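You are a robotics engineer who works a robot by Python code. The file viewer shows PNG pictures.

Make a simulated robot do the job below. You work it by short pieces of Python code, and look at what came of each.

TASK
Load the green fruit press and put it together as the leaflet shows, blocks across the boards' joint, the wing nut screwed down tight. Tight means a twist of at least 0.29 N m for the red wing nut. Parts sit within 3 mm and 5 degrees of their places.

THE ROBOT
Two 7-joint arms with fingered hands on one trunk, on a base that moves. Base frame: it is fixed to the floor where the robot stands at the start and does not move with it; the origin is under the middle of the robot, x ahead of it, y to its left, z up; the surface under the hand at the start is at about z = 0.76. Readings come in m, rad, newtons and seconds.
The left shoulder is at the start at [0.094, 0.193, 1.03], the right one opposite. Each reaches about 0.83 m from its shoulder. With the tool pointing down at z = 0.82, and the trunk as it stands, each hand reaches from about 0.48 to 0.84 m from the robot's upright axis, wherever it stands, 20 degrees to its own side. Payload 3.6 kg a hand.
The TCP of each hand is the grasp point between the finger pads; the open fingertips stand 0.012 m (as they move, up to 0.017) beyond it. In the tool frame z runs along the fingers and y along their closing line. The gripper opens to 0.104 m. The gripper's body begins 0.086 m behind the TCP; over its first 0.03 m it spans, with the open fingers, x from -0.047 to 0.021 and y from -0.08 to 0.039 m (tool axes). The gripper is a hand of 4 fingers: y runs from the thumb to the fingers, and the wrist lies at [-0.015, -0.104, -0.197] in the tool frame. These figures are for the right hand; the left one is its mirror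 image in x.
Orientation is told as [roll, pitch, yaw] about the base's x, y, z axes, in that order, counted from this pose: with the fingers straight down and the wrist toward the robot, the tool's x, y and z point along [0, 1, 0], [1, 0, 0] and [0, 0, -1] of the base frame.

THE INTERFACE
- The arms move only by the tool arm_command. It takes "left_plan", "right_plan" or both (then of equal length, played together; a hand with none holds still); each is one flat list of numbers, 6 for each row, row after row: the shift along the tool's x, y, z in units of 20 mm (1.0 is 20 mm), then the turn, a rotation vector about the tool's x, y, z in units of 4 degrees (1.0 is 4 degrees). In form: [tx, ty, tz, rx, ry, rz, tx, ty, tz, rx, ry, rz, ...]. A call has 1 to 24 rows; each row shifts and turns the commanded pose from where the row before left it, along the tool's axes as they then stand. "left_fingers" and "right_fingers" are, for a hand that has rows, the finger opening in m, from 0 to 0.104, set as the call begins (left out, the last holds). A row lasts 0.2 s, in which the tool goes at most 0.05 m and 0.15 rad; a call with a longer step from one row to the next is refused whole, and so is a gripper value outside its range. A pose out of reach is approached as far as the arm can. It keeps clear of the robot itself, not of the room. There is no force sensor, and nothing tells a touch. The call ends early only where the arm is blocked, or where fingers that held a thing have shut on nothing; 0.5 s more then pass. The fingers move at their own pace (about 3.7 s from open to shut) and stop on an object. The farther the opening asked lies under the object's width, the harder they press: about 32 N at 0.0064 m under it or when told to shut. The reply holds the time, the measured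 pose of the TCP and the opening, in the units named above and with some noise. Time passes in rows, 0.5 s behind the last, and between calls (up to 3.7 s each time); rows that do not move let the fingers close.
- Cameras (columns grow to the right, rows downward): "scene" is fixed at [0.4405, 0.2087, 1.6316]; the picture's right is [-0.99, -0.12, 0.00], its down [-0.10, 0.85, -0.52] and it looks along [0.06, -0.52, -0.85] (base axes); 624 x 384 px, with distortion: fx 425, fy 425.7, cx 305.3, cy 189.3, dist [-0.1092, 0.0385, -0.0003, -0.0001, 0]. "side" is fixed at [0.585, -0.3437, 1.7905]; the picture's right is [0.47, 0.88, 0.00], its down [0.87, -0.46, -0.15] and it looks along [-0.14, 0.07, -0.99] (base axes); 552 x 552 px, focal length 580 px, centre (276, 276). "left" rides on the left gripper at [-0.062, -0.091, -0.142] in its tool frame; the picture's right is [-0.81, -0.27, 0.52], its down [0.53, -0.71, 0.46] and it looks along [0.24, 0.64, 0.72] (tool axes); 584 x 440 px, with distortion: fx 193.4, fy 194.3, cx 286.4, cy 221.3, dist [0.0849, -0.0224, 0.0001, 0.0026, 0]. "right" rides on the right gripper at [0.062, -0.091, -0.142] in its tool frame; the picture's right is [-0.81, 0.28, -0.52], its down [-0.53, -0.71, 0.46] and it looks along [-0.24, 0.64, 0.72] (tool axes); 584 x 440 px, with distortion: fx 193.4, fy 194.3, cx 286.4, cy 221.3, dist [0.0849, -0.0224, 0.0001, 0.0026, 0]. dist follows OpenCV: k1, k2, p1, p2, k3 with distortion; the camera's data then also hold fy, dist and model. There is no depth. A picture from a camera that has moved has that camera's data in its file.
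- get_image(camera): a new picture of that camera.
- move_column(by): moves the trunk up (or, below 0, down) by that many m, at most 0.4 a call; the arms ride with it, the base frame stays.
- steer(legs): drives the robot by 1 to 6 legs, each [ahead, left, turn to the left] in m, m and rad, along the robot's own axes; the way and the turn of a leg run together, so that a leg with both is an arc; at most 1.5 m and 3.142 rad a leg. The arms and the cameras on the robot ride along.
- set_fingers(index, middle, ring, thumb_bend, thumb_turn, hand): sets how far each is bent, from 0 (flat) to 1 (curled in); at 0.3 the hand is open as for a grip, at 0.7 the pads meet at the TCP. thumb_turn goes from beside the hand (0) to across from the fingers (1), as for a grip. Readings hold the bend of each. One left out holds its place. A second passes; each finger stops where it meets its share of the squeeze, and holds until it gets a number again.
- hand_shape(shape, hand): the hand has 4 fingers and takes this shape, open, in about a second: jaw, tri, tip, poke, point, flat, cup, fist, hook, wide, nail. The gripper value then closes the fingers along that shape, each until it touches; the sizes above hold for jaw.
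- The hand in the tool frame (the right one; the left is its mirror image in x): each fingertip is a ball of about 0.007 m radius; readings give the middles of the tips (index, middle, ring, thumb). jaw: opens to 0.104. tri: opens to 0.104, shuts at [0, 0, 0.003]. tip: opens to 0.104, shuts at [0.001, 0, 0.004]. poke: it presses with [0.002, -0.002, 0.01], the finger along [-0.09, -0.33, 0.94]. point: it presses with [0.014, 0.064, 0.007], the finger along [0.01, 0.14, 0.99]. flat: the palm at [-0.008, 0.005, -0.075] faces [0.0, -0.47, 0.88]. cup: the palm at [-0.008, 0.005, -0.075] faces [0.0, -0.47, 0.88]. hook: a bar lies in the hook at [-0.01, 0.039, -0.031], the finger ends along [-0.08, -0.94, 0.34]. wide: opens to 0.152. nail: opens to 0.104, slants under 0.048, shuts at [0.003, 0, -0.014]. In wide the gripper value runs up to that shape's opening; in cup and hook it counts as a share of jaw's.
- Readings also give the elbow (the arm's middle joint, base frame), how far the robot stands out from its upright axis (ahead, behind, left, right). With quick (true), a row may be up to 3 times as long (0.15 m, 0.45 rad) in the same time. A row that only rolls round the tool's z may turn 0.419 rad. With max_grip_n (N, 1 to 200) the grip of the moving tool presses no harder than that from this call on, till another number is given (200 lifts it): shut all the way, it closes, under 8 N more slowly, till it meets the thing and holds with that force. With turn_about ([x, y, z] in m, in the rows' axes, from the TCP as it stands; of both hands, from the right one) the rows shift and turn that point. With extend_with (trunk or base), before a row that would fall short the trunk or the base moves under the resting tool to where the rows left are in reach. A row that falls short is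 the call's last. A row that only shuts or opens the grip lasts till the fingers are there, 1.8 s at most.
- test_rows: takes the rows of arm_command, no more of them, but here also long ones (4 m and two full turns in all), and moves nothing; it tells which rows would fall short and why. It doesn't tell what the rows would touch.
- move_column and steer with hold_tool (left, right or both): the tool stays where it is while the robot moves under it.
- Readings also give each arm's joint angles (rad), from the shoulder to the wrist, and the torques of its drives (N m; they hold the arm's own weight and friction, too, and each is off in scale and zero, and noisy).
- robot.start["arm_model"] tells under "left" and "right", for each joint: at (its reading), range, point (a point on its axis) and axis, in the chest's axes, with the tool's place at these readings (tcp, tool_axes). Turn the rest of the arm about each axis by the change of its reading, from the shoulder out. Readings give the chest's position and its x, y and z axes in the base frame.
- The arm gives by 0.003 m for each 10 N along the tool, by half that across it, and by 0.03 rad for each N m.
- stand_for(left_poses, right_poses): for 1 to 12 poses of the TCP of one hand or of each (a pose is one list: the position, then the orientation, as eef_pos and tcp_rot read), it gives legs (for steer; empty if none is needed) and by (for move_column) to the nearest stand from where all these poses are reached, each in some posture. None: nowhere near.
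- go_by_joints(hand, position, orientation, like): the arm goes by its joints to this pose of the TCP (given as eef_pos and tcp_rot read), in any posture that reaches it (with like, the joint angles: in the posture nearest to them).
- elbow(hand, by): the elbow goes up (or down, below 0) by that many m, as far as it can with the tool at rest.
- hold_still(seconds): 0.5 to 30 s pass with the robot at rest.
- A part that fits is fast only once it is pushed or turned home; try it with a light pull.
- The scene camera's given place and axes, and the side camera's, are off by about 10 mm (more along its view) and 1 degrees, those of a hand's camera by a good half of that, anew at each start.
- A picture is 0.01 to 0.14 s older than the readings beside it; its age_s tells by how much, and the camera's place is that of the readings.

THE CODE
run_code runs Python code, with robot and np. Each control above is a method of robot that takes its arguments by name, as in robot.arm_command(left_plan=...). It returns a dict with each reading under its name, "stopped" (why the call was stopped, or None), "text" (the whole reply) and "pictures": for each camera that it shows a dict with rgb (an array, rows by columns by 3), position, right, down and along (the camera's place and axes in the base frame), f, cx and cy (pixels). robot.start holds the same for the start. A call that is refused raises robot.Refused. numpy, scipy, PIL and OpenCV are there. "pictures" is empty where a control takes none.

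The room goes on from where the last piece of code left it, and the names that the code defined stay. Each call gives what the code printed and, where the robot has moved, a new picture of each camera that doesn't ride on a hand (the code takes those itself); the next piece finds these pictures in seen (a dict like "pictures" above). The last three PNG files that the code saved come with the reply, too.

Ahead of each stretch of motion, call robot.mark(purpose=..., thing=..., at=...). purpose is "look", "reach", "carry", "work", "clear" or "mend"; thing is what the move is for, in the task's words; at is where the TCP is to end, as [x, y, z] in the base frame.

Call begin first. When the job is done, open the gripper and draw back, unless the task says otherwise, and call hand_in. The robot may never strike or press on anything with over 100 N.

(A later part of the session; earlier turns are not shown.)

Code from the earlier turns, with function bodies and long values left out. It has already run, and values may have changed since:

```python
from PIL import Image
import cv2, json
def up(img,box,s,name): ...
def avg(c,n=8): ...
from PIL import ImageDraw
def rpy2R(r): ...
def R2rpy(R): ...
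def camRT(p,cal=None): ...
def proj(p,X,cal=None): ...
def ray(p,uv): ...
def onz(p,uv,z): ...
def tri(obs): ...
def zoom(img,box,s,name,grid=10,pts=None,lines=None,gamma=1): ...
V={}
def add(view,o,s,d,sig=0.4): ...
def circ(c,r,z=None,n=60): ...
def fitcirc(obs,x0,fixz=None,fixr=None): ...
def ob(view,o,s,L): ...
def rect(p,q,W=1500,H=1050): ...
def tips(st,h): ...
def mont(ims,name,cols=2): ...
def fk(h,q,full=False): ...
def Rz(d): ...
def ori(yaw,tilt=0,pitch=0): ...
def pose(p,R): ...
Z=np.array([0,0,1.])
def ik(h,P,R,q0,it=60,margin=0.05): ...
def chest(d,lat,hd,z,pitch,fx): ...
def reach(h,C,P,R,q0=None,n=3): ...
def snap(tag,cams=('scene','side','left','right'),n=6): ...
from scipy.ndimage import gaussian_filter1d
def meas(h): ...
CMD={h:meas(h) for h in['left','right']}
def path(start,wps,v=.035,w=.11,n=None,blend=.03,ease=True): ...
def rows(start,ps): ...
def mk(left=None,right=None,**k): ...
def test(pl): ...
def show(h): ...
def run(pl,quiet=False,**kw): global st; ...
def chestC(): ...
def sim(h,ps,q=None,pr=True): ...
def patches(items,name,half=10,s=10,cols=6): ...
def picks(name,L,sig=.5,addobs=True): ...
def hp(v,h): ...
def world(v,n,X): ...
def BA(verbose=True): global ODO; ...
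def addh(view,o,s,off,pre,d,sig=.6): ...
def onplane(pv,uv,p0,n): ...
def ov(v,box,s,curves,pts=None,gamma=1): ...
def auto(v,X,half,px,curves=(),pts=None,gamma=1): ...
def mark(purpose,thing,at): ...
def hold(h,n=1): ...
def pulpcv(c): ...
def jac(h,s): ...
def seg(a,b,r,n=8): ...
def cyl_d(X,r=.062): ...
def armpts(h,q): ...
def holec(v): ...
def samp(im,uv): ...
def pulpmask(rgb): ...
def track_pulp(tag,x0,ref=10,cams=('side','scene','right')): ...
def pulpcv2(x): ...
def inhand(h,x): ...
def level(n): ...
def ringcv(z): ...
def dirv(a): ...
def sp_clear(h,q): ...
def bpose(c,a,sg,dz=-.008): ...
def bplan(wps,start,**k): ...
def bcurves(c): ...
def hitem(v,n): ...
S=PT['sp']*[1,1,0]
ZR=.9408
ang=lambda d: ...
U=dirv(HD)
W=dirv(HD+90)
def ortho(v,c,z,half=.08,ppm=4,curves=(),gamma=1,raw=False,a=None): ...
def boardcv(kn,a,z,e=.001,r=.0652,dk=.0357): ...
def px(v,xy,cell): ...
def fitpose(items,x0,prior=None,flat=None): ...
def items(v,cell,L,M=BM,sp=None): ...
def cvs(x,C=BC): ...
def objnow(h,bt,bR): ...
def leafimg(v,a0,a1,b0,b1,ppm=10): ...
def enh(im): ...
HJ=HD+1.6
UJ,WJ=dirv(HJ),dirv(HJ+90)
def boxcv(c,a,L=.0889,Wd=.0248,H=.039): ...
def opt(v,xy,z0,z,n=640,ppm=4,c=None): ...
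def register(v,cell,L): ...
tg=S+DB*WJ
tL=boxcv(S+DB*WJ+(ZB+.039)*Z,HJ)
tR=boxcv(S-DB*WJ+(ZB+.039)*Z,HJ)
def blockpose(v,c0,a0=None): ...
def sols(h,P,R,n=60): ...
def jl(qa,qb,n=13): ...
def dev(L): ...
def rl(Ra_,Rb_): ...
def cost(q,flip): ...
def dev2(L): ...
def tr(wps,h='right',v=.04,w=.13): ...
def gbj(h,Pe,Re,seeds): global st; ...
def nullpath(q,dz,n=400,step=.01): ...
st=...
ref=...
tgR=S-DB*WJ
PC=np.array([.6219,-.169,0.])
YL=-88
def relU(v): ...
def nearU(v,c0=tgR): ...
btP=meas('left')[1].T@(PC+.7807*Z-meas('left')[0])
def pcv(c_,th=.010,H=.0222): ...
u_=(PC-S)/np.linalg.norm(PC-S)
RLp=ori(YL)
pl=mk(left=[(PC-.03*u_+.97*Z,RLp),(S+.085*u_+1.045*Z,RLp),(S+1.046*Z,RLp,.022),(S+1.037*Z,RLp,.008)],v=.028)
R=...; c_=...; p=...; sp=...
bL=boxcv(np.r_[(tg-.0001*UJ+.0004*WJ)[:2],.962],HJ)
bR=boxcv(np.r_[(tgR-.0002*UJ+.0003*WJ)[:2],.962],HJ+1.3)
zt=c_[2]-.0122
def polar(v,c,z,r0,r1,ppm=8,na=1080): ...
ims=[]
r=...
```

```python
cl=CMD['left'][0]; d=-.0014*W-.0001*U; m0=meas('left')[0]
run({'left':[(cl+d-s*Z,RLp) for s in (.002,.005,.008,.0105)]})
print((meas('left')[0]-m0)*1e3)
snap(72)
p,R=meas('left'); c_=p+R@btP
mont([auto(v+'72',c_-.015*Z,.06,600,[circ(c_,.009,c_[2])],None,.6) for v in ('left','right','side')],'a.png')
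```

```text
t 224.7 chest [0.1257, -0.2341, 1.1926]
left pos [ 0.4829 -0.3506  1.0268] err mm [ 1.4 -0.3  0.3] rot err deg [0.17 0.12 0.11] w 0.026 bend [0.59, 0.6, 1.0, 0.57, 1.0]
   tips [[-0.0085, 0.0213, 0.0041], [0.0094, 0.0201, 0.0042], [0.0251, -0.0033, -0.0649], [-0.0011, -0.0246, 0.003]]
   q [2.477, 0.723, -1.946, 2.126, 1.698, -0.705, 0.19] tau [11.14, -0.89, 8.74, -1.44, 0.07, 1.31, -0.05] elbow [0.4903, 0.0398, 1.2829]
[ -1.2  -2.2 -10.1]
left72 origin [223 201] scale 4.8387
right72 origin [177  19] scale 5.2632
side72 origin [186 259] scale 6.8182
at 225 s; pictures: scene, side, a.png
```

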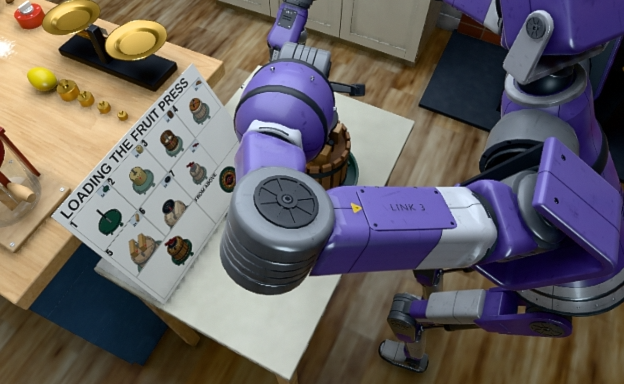

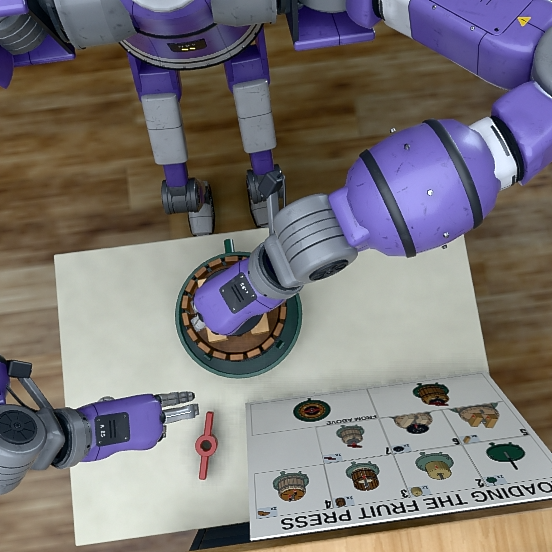

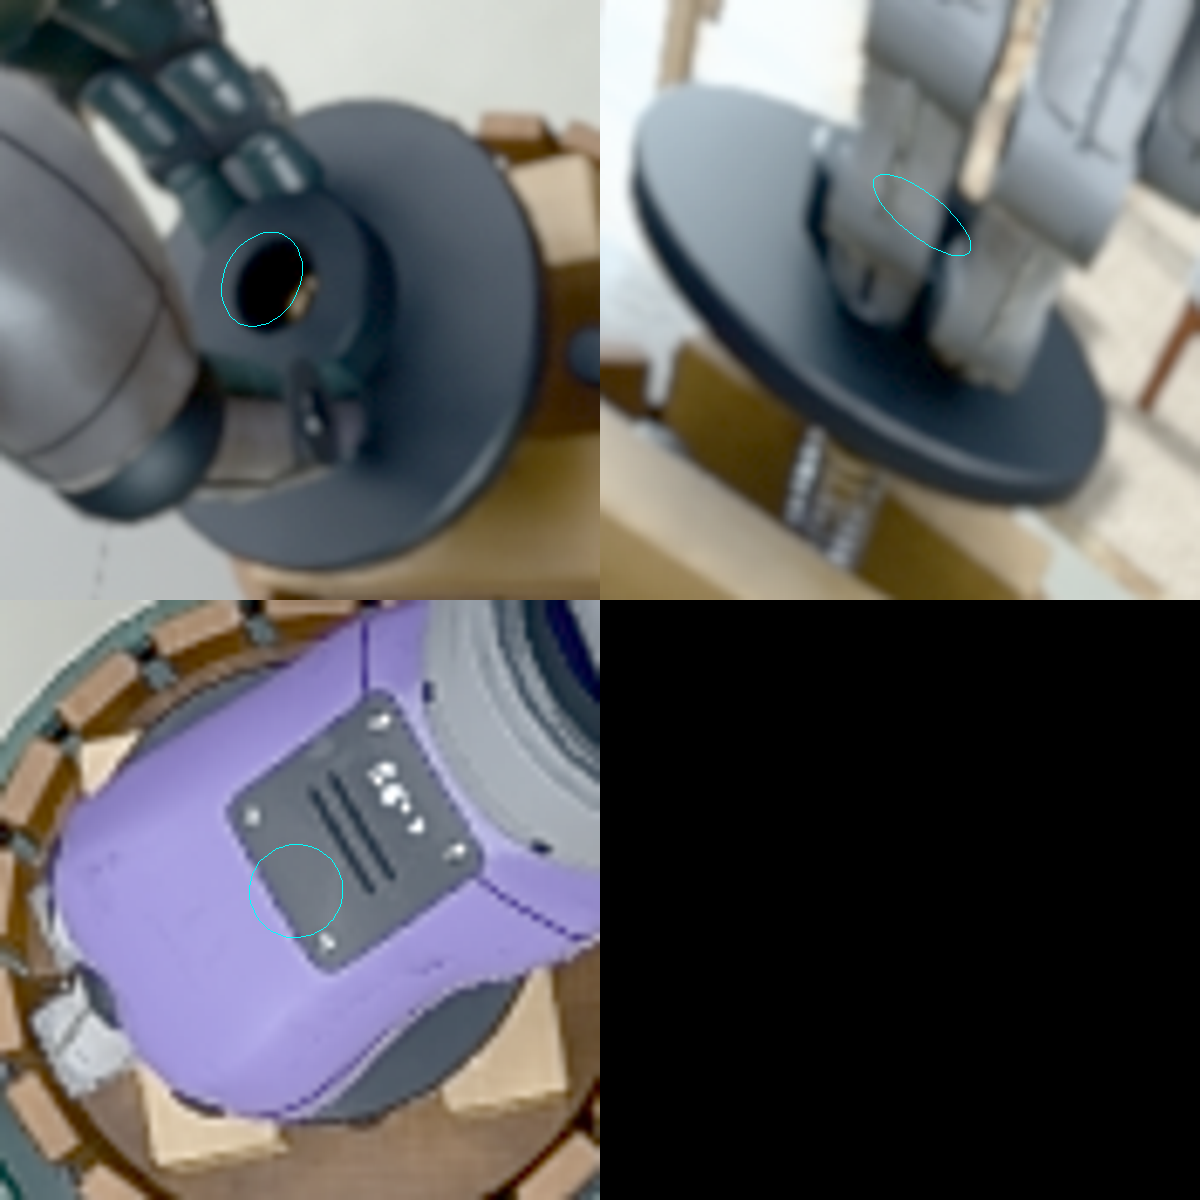

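```python
cl=CMD['left'][0]
run({'left':[(cl-s*Z,RLp) for s in (.003,.006)]})
if (meas('left')[0]-CMD['left'][0])[2]<.0016:
    cl=CMD['left'][0]
    run(mk(left=[(np.r_[cl[:2],.9845],RLp,.007)]))
snap(73)
p,R=meas('left'); c_=p+R@btP
mont([auto(v+'73',c_-.015*Z,.07,600,pcv(S+.9842*Z),None,.6) for v in ('left','right','side','scene')],'a.png')
```

```text
t 225.4 chest [0.1257, -0.2341, 1.1926]
left pos [ 0.4829 -0.3488  1.0203] err mm [ 1.4  1.5 -0.2] rot err deg [0.17 0.12 0.11] w 0.026 bend [0.59, 0.6, 1.0, 0.57, 1.0]
   tips [[-0.0085, 0.0213, 0.0041], [0.0094, 0.0201, 0.0042], [0.0251, -0.0033, -0.0649], [-0.0011, -0.0246, 0.003]]
   q [2.466, 0.723, -1.953, 2.128, 1.679, -0.696, 0.197] tau [10.94, -0.32, 8.7, -1.21, 0.07, 1.17, -0.06] elbow [0.4934, 0.0383, 1.2788]
t 227.1 chest [0.1261, -0.2325, 1.1938]
left pos [ 0.4826 -0.3492  0.9854] err mm [1.1 1.1 0.9] rot err deg [-0.06 -0.    0.11] w 0.0261 bend [0.59, 0.6, 1.0, 0.57, 1.0]
   tips [[-0.0085, 0.0213, 0.0041], [0.0094, 0.0201, 0.0042], [0.0251, -0.0033, -0.0649], [0.0002, -0.0245, 0.0028]]
   q [2.409, 0.71, -2.011, 2.133, 1.557, -0.628, 0.25] tau [9.14, -0.43, 6.36, -0.68, 0.03, 0.45, -0.12] elbow [0.4958, 0.0315, 1.2671]
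left73 origin [216 194] scale 4.1667
right73 origin [166  55] scale 5.2632
side73 origin [184 257] scale 6.1224
scene73 origin [280  96] scale 8.8235
at 227 s; pictures: scene, side, a.png
```

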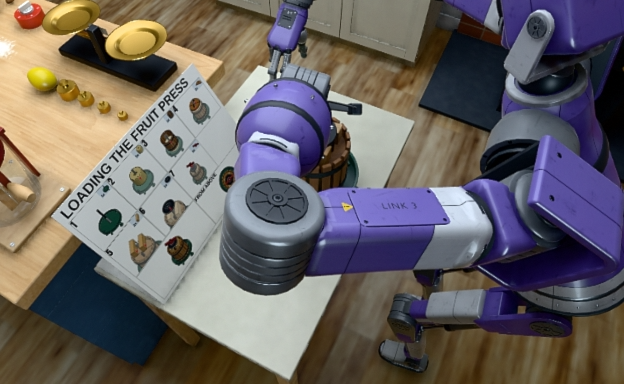

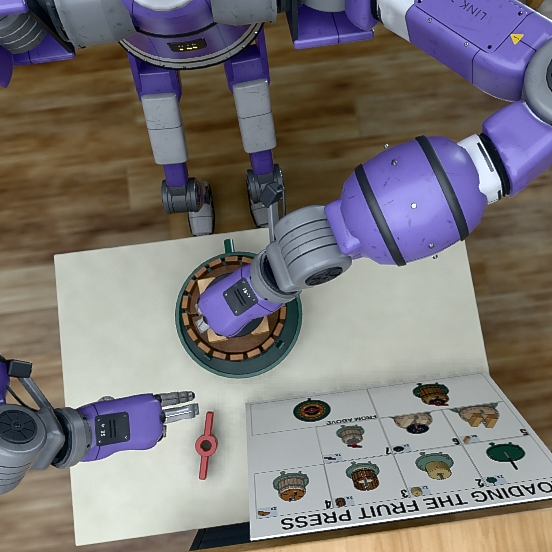

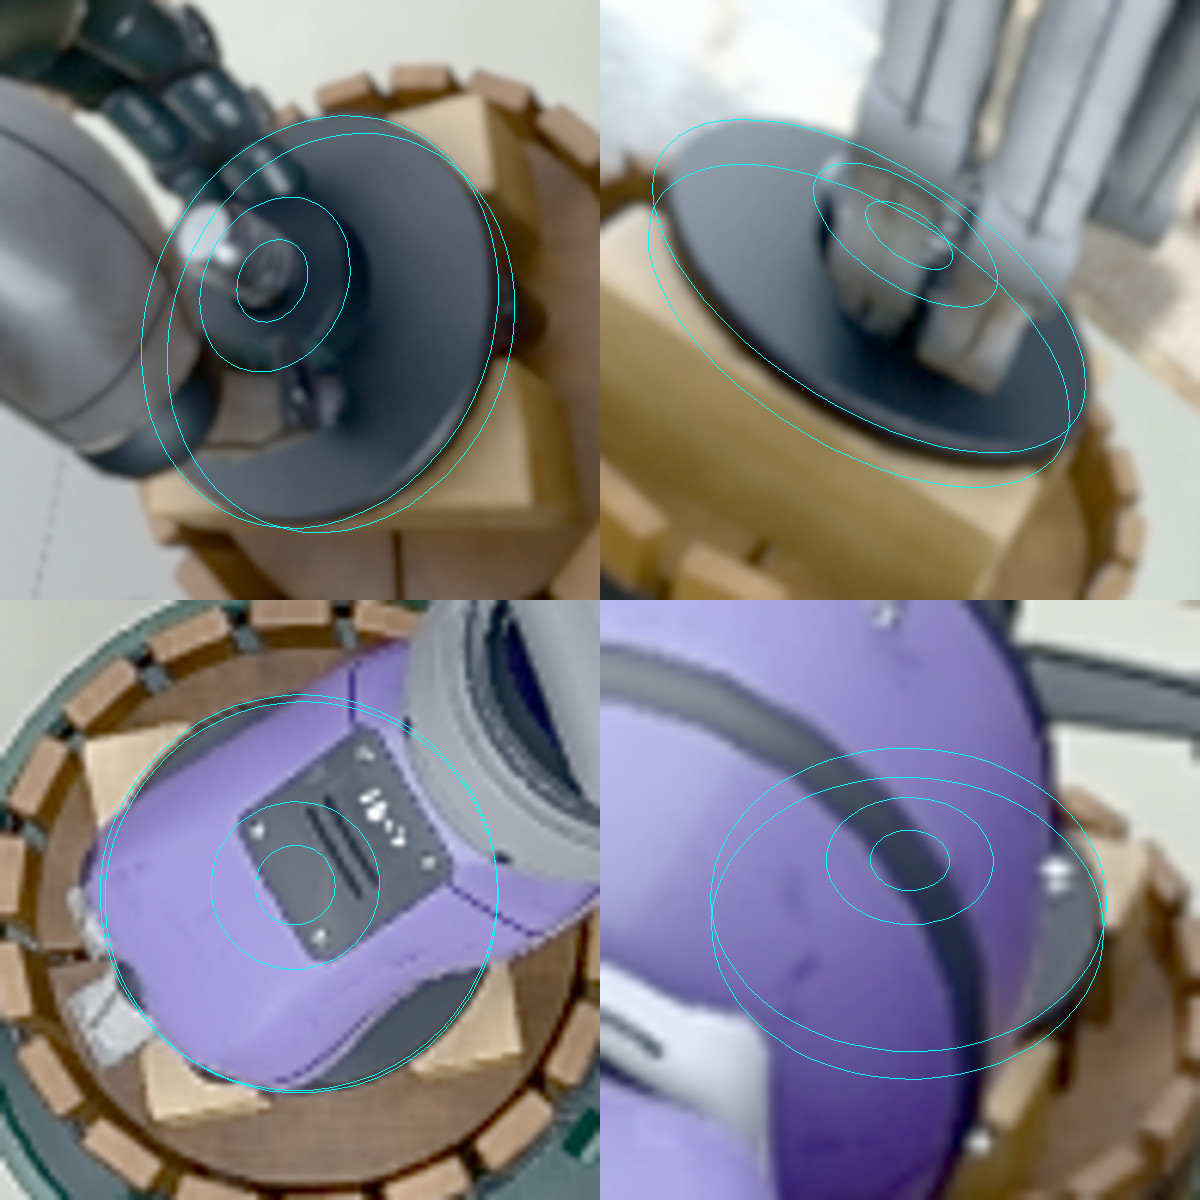

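```python
cl=CMD['left'][0]
hl=(np.array([.575,-.17,1.0]),ori(-92))
mark('clear','plate',hl[0])
run({'left':[(cl+s*Z,RLp) for s in (0,0,.0003,.001,.002,.004)]},left_fingers=.06)
T=tips(st,'left'); rr=np.linalg.norm((T-S)[:,:2],axis=1); print(rr)
if min(rr[[0,1,3]])>.029:
    run(mk(left=[(cl+.05*Z,RLp,.022),(cl+.055*Z+.08*u_,RLp),hl]))
    snap(74)
    NC=np.array([.6447,-.4996,0.]); NA=-34
    def ncv(c,a,H=.028):
        u,w=dirv(a),dirv(a+90)
        return [circ(c,.018,c[2]),circ(c,.018,c[2]-H),circ(c,.009,c[2]),np.array([c+i*.0545*u+j*.005*w for i,j in((1,1),(1,-1),(-1,-1),(-1,1),(1,1))])]
    mont([auto(v+'74',NC+.775*Z,.07,600,ncv(NC+.7865*Z,NA),None,.8) for v in ('right','side','scene','left')],'a.png')
    mont([ortho(v+'74',S,.962,.09,3,tL[:1]+tR[:1]+pcv(S+.9842*Z,.007),gamma=.8) for v in ('side','scene')]+[auto(v+'74',S+.975*Z,.07,540,[],None,.8) for v in ('right','left')],'b.png')
```

```text
t 230.2 chest [0.1261, -0.2325, 1.1937]
left pos [ 0.4826 -0.3502  0.9863] err mm [ 1.1  0.1 -2.2] rot err deg [0.17 0.12 0.11] w 0.0588 bend [0.47, 0.47, 0.96, 0.48, 1.0]
   tips [[-0.0088, 0.0357, 0.0039], [0.0088, 0.0377, 0.0043], [0.0244, -0.0065, -0.0566], [0.0, -0.0382, 0.0034]]
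   q [2.41, 0.709, -2.005, 2.133, 1.566, -0.635, 0.248] tau [9.89, -0.52, 7.26, -0.76, 0.11, 0.68, -0.14] elbow [0.493, 0.0338, 1.2665]
[0.0378 0.0399 0.0255 0.037 ]
t 232.7 chest [0.1257, -0.2329, 1.1956]
left pos [ 0.5757 -0.1704  0.9998] err mm [ 0.7 -0.4 -0.2] rot err deg [0.01 0.17 0.04] w 0.0591 bend [0.47, 0.47, 0.95, 0.47, 1.0]
   tips [[-0.0083, 0.0368, 0.004], [0.0088, 0.0377, 0.0043], [0.0244, -0.0069, -0.0555], [0.0, -0.0382, 0.0034]]
   q [2.33, 1.232, -1.887, 1.943, 2.049, -0.974, -0.703] tau [8.31, -3.47, 7.38, -0.26, 0.46, 0.45, -0.1] elbow [0.4225, 0.1674, 1.2163]
right74 origin [235 251] scale 8.3333
side74 origin [166 403] scale 7.3171
scene74 origin [231 104] scale 11.5385
left74 origin [248 178] scale 13.0435
right74 origin [165  49] scale 4.6552
left74 origin [259  82] scale 5.7447
at 233 s; pictures: scene, side, a.png, b.png
```

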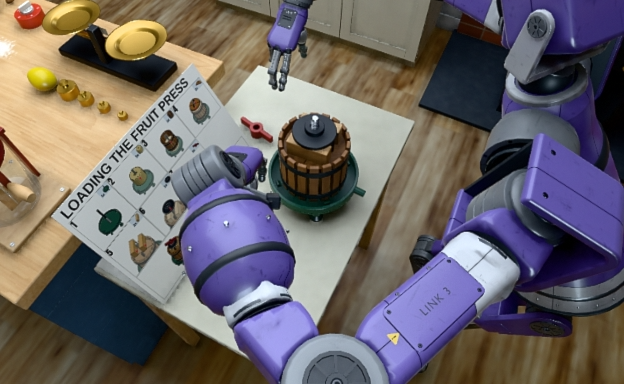

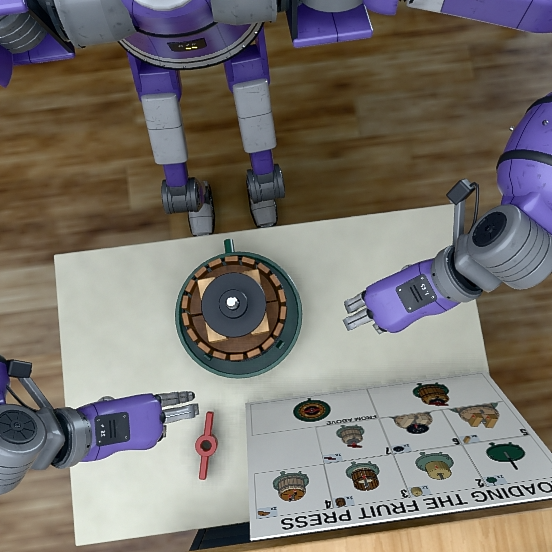

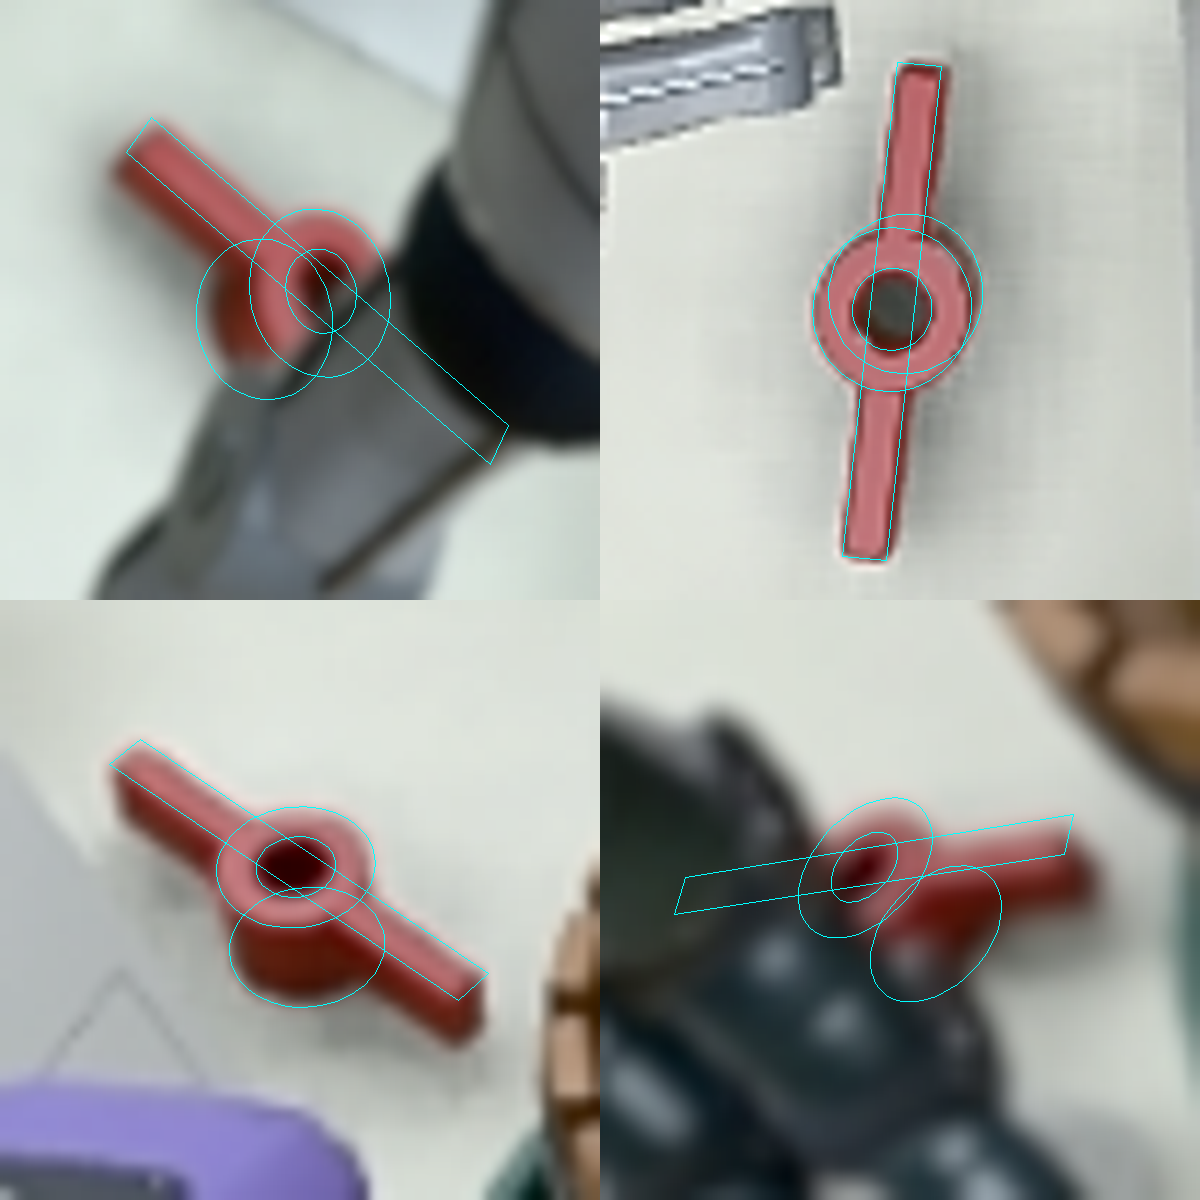

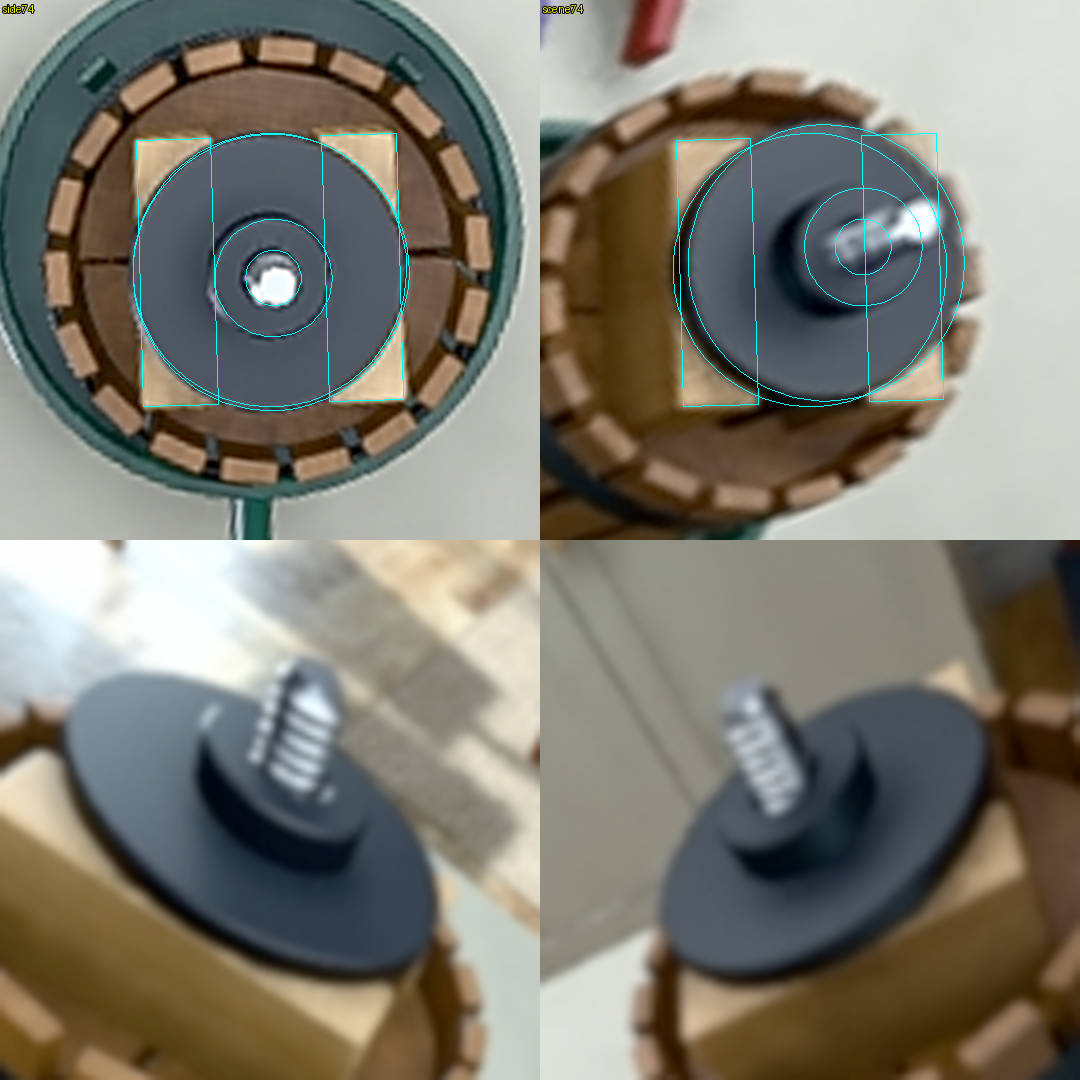

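```python
YN=46; RN=ori(YN); gN=NC+.7795*Z
mark('reach','wing nut',gN)
pl=mk(right=[(NC-.03*W-.02*U+.88*Z,RN),(gN+.035*Z-.002*W,RN,.022),(gN+.022*Z,RN,.012)],v=.028); r=test(pl)
if 'every row' in r['text']:
    run(pl,right_fingers=.054,max_grip_n=20)
    snap(75); T=tips(st,'right')
    mont([auto(v+'75',NC+.785*Z,.07,600,ncv(NC+.7855*Z,NA,.025),T,.8) for v in ('right','side','scene')],'a.png')
```

```text
10 rows: every row is in reach
right fingertips at the last pose, as now bent (base frame): [[0.679, -0.45, 0.799], [0.693, -0.462, 0.798], [0.657, -0.522, 0.858], [0.603, -0.541, 0.8]]
t 235.2 chest [0.1252, -0.2331, 1.1942]
right pos [ 0.6445 -0.498   0.8013] err mm [-0.2  1.6 -0.2] rot err deg [-0.16  0.16 -0.05] w 0.0537 bend [0.49, 0.49, 0.95, 0.49, 1.0]
   tips [[0.0087, 0.034, 0.0045], [-0.009, 0.035, 0.0038], [-0.0252, -0.0083, -0.0551], [-0.0001, -0.0354, 0.0032]]
   q [1.592, 0.393, -1.309, 0.916, 1.67, -0.904, -0.852] tau [17.48, 1.15, 5.62, 1.69, 0.33, 0.53, -0.01] elbow [0.3014, -0.6025, 1.0628]
right75 origin [201 191] scale 4.2254
side75 origin [164 403] scale 7.1429
scene75 origin [231 102] scale 11.5385
at 235 s; pictures: scene, side, a.png
```

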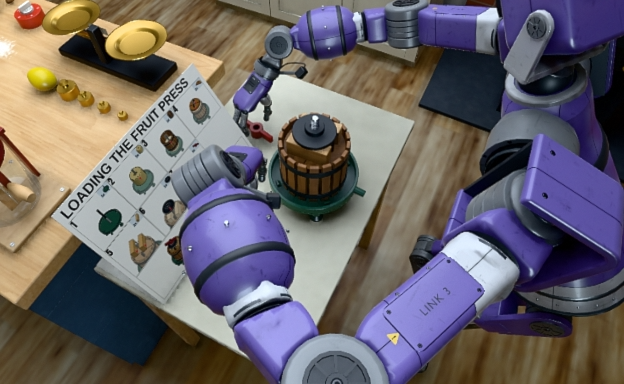

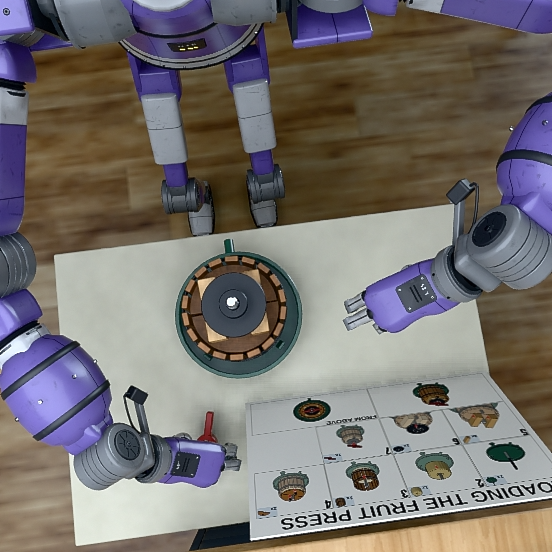

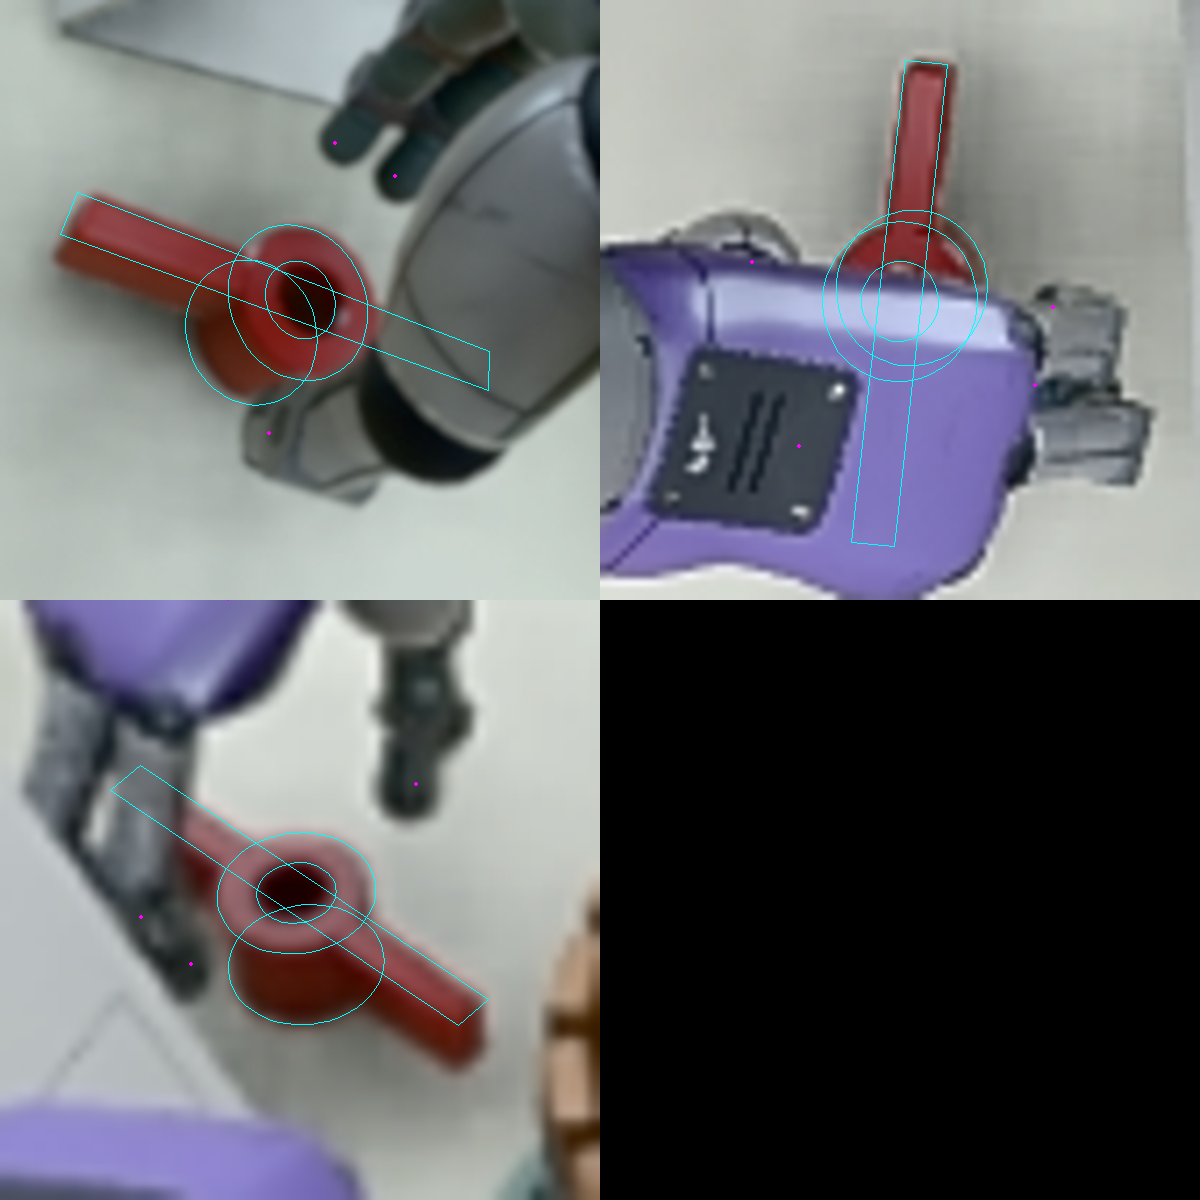

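```python
g=gN+[.0005,-.001,.0012]
run(mk(right=[(g,RN,.011)]))
run(hold('right',1),right_fingers=0.)
snap(76); T=tips(st,'right'); print(T-NC,np.linalg.norm((T-NC)[:,:2],axis=1))
mont([auto(v+'76',NC+.785*Z,.07,600,ncv(NC+.7855*Z,NA,.025),T,.8) for v in ('right','side','scene')],'a.png')
```

```text
t 236.5 chest [0.1251, -0.2331, 1.1942]
right pos [ 0.647  -0.499   0.7796] err mm [ 1.8  1.6 -1.1] rot err deg [-0.16  0.16 -0.05] w 0.0537 bend [0.49, 0.49, 0.95, 0.49, 1.0]
   tips [[0.0087, 0.034, 0.0045], [-0.009, 0.035, 0.0038], [-0.0252, -0.0083, -0.0551], [-0.0001, -0.0354, 0.0032]]
   q [1.559, 0.354, -1.292, 0.836, 1.681, -0.89, -0.922] tau [17.66, 0.53, 5.21, 1.82, 0.35, 0.55, 0.01] elbow [0.3031, -0.5915, 1.0544]
t 238.4 chest [0.1251, -0.2332, 1.1942]
right pos [ 0.6468 -0.4994  0.7794] err mm [ 1.6  1.2 -1.3] rot err deg [-0.16  0.16 -0.05] w 0.0265 bend [0.61, 0.62, 0.98, 0.57, 1.0]
   tips [[0.0089, 0.0194, 0.0047], [-0.0088, 0.0181, 0.0043], [-0.0249, -0.007, -0.06], [-0.0003, -0.0238, 0.0036]]
   q [1.559, 0.356, -1.292, 0.836, 1.679, -0.888, -0.922] tau [18.13, 0.81, 5.81, 1.68, 0.58, 0.46, -0.03] elbow [0.3031, -0.5915, 1.0544]
[[ 0.0092  0.0203  0.7746]
 [ 0.021   0.0071  0.775 ]
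 [ 0.0153 -0.022   0.8394]
 [-0.0142 -0.0171  0.7759]] [0.0223 0.0222 0.0268 0.0223]
right76 origin [204 175] scale 3.8462
side76 origin [164 403] scale 7.1429
scene76 origin [231 102] scale 11.5385
at 238 s; pictures: scene, side, a.png
```

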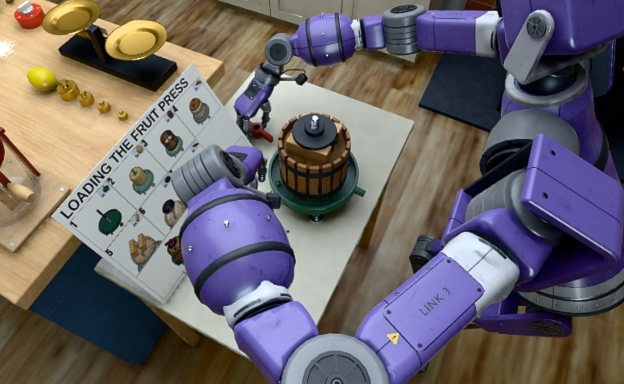

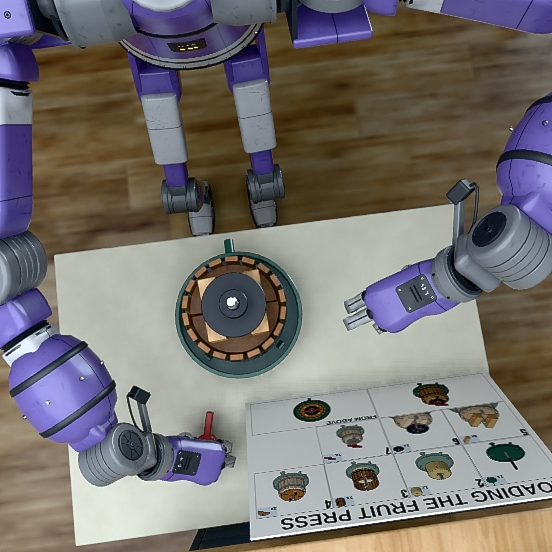

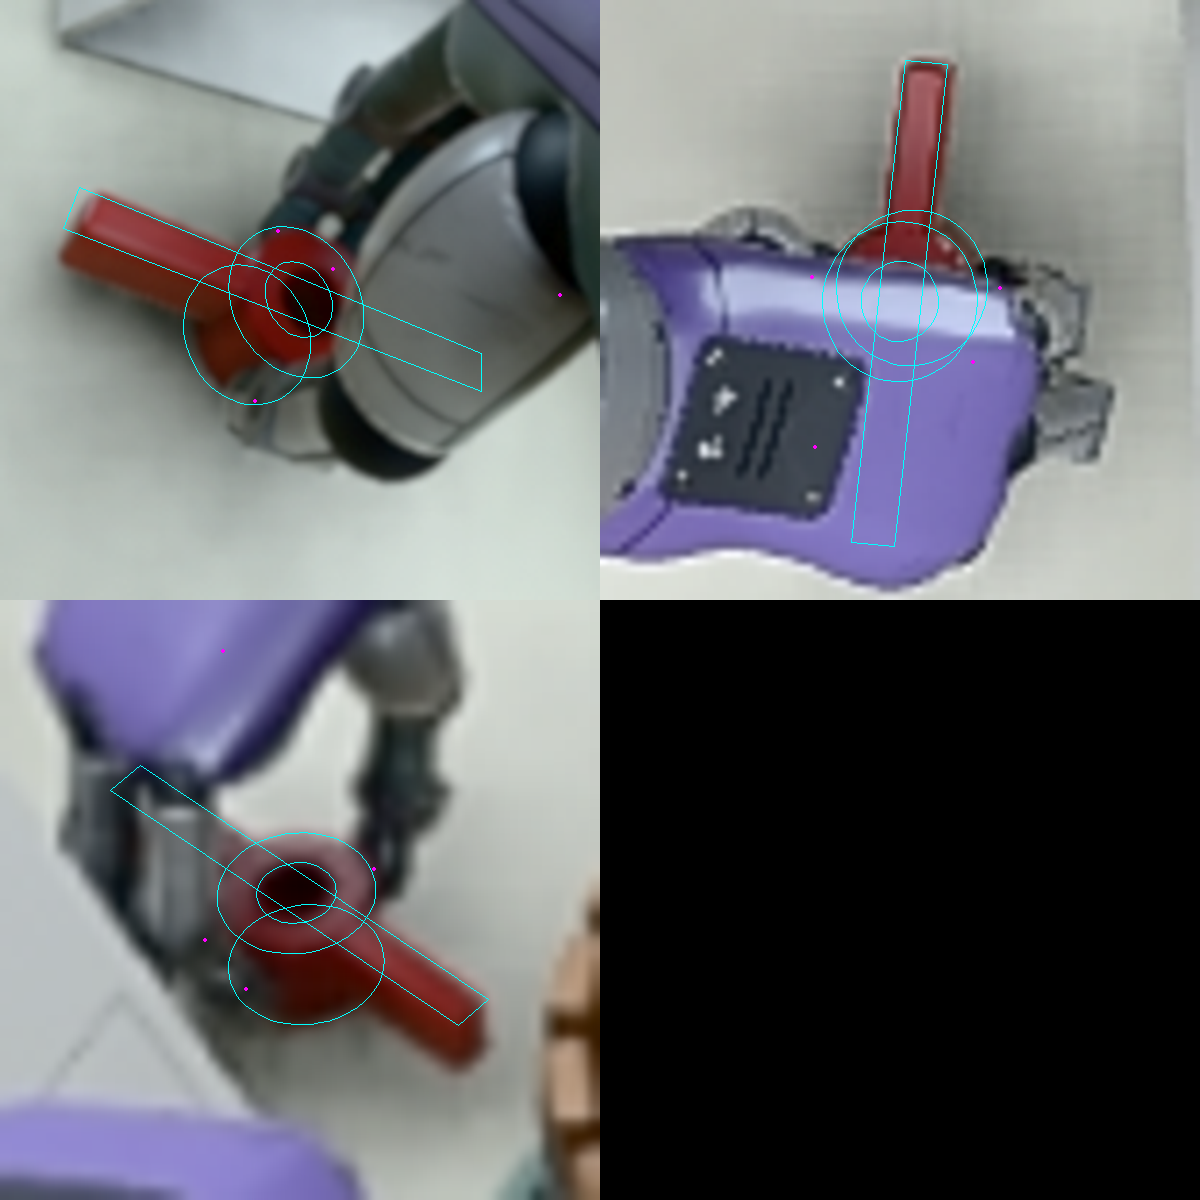

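```python
p,R=meas('right'); btN=R.T@(NC+.7855*Z-p); print(btN)
btN=np.array([0.,-.0015,btN[2]])
Y0=125
def npose(yaw,zt,off=np.zeros(3)):
    R=ori(yaw); return (S+off+zt*Z-R@btN,R)
c=CMD['right'][0]
wps=[(c+.05*Z-.006*W,RN,.02),(np.array([.59,-.50,1.0]),ori(80)),(S-.07*W+.03*U+1.046*Z,ori(Y0-8)),npose(Y0,1.051)+(.02,),npose(Y0,1.041)+(.008,)]
pl=mk(right=wps,v=.03); r=test(pl)
r2=robot.test_rows(right_plan=rows(CMD['right'],[w[:2] for w in wps]+[npose(y,1.03) for y in range(Y0,-70,-15)])); print(list(range(Y0,-70,-15)),r2['text'])
if 'every row' in r['text']:
    mark('carry','wing nut',npose(Y0,1.033)[0])
    run(pl); snap(77)
    p,R=meas('right'); c_=p+R@btN; aN=NA+Y0-YN
    mont([auto(v+'77',c_-.015*Z,.07,600,ncv(c_,aN,.025)+sp[:1]+[circ(S,.019,.983)],None,.7) for v in ('right','left','side','scene')],'a.png'); print(c_-S)
```

```text
[ 0.0014 -0.0016 -0.0061]
21 rows: every row is in reach
right fingertips at the last pose, as now bent (base frame): [[0.463, -0.336, 1.031], [0.479, -0.327, 1.031], [0.506, -0.338, 1.095], [0.495, -0.366, 1.032]]
[125, 110, 95, 80, 65, 50, 35, 20, 5, -10, -25, -40, -55] every row is in reach
right fingertips at the last pose, as now bent (base frame): [[0.501, -0.36, 1.02], [0.486, -0.37, 1.02], [0.459, -0.358, 1.084], [0.469, -0.33, 1.021]]
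t 242.9 chest [0.1253, -0.2332, 1.1942]
right pos [ 0.4816 -0.3472  1.0355] err mm [0.4 0.6 0.6] rot err deg [-0.06 -0.11 -0.21] w 0.0248 bend [0.6, 0.61, 1.0, 0.57, 1.0]
   tips [[0.0082, 0.0195, 0.004], [-0.0088, 0.0181, 0.0043], [-0.025, -0.0036, -0.0644], [-0.0001, -0.0231, 0.0034]]
   q [1.915, 0.344, -1.239, 1.501, 2.07, -1.696, -1.272] tau [16.83, -0.28, 8.81, 0.15, 0.86, 0.35, -0.09] elbow [0.3358, -0.5944, 1.1566]
right77 origin [201 185] scale 4.0541
left77 origin [234  41] scale 5.5556
side77 origin [178 247] scale 5.6604
scene77 origin [279  75] scale 8.3333
[0.0003 0.0006 1.0416]
at 243 s; pictures: scene, side, a.png
```

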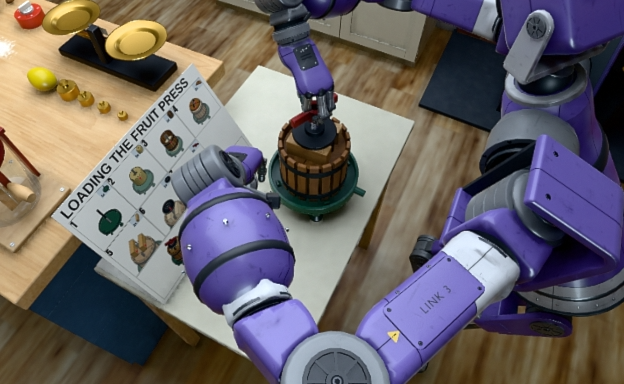

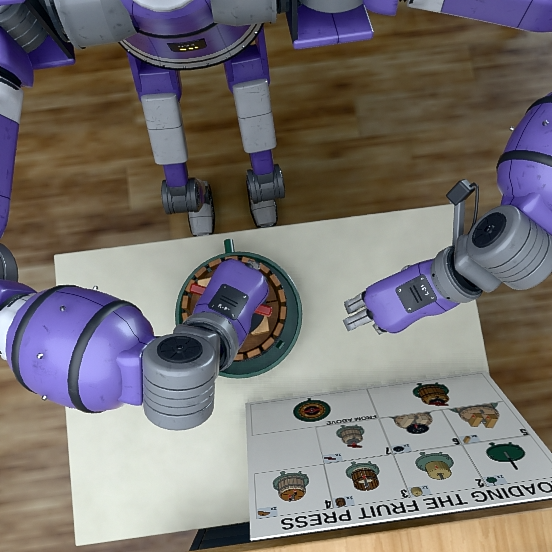

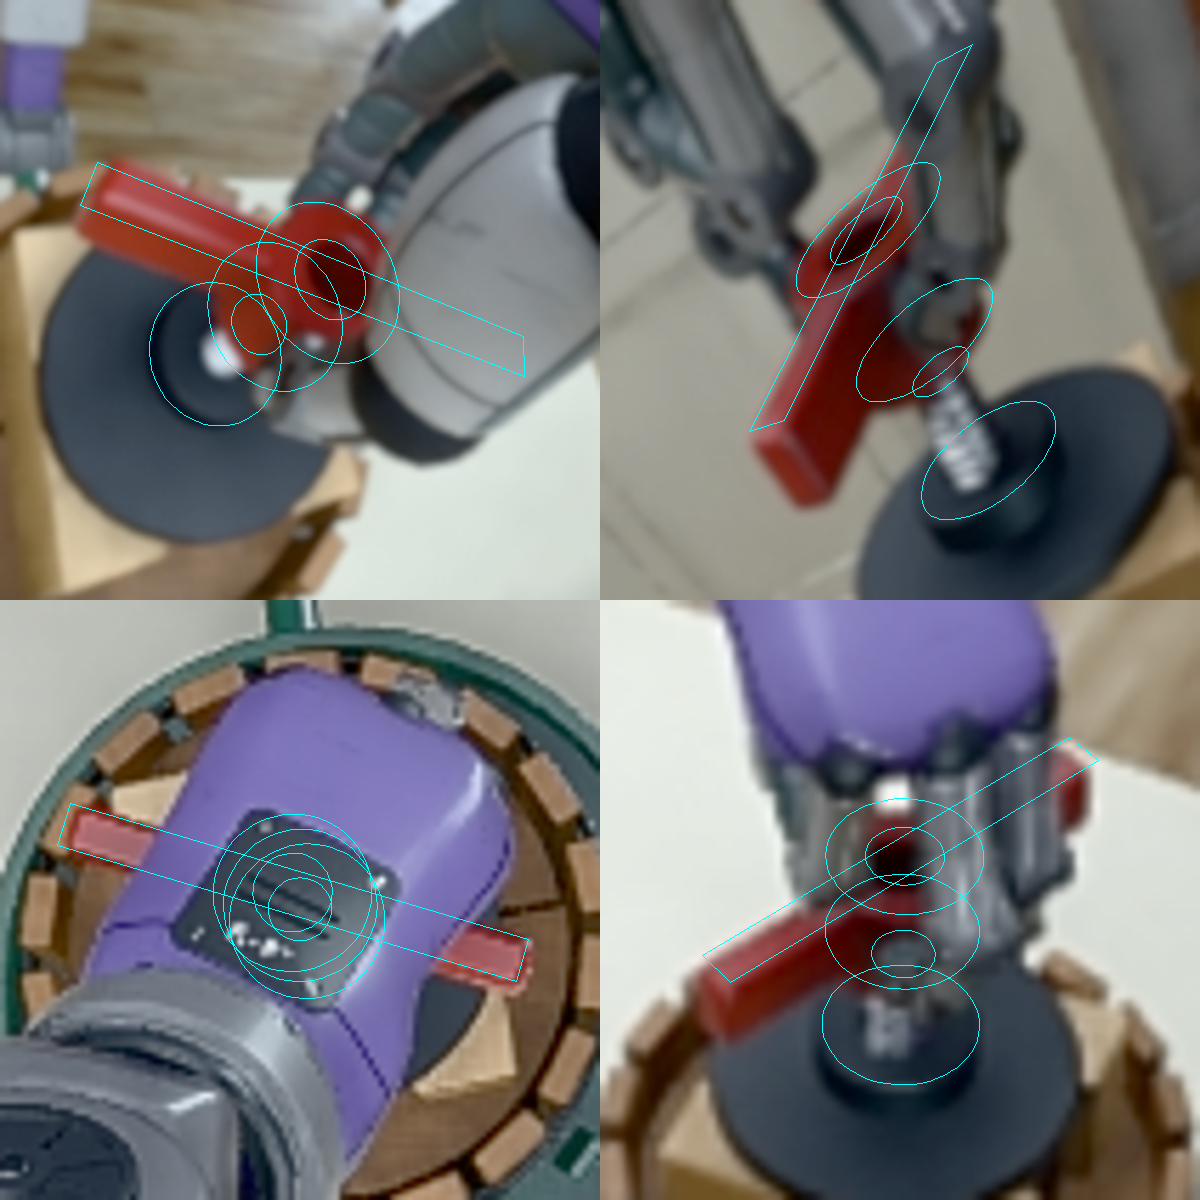

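```python
cs=np.r_[S[:2],1.040]
a=ortho('side77',S,1.040,.06,8,ncv(cs,aN,.025)[3:],a=aN,gamma=.9)
b=ortho('side74',S,1.008,.024,20,[circ(S,.0075,1.008),circ(S,.019,.982),circ(S,.009,.982)],a=aN,gamma=.9)
mont([a,b],'a.png')
def redmask(im):
    f=im.astype(float); return np.clip((f[...,0]-1.0*f[...,1]-1.2*abs(f[...,1]-f[...,2])-10)/30,0,1)
im,X=ortho('side77',S,1.040,.06,8,raw=True,a=aN); M=redmask(im); t=-(np.arange(960)+.5-480)/8
for lo,hi in((44,52),(-52,-44)):
    pr=M[(t>lo)&(t<hi)][:,abs(t)<12].mean(0); print('w',(pr*t[abs(t)<12]).sum()/pr.sum(),pr.sum()/8)
```

```text
w -1.1241686307929109 14.1867578125
w 0.24431916114651914 13.295677083333334
at 243 s; pictures: a.png
```

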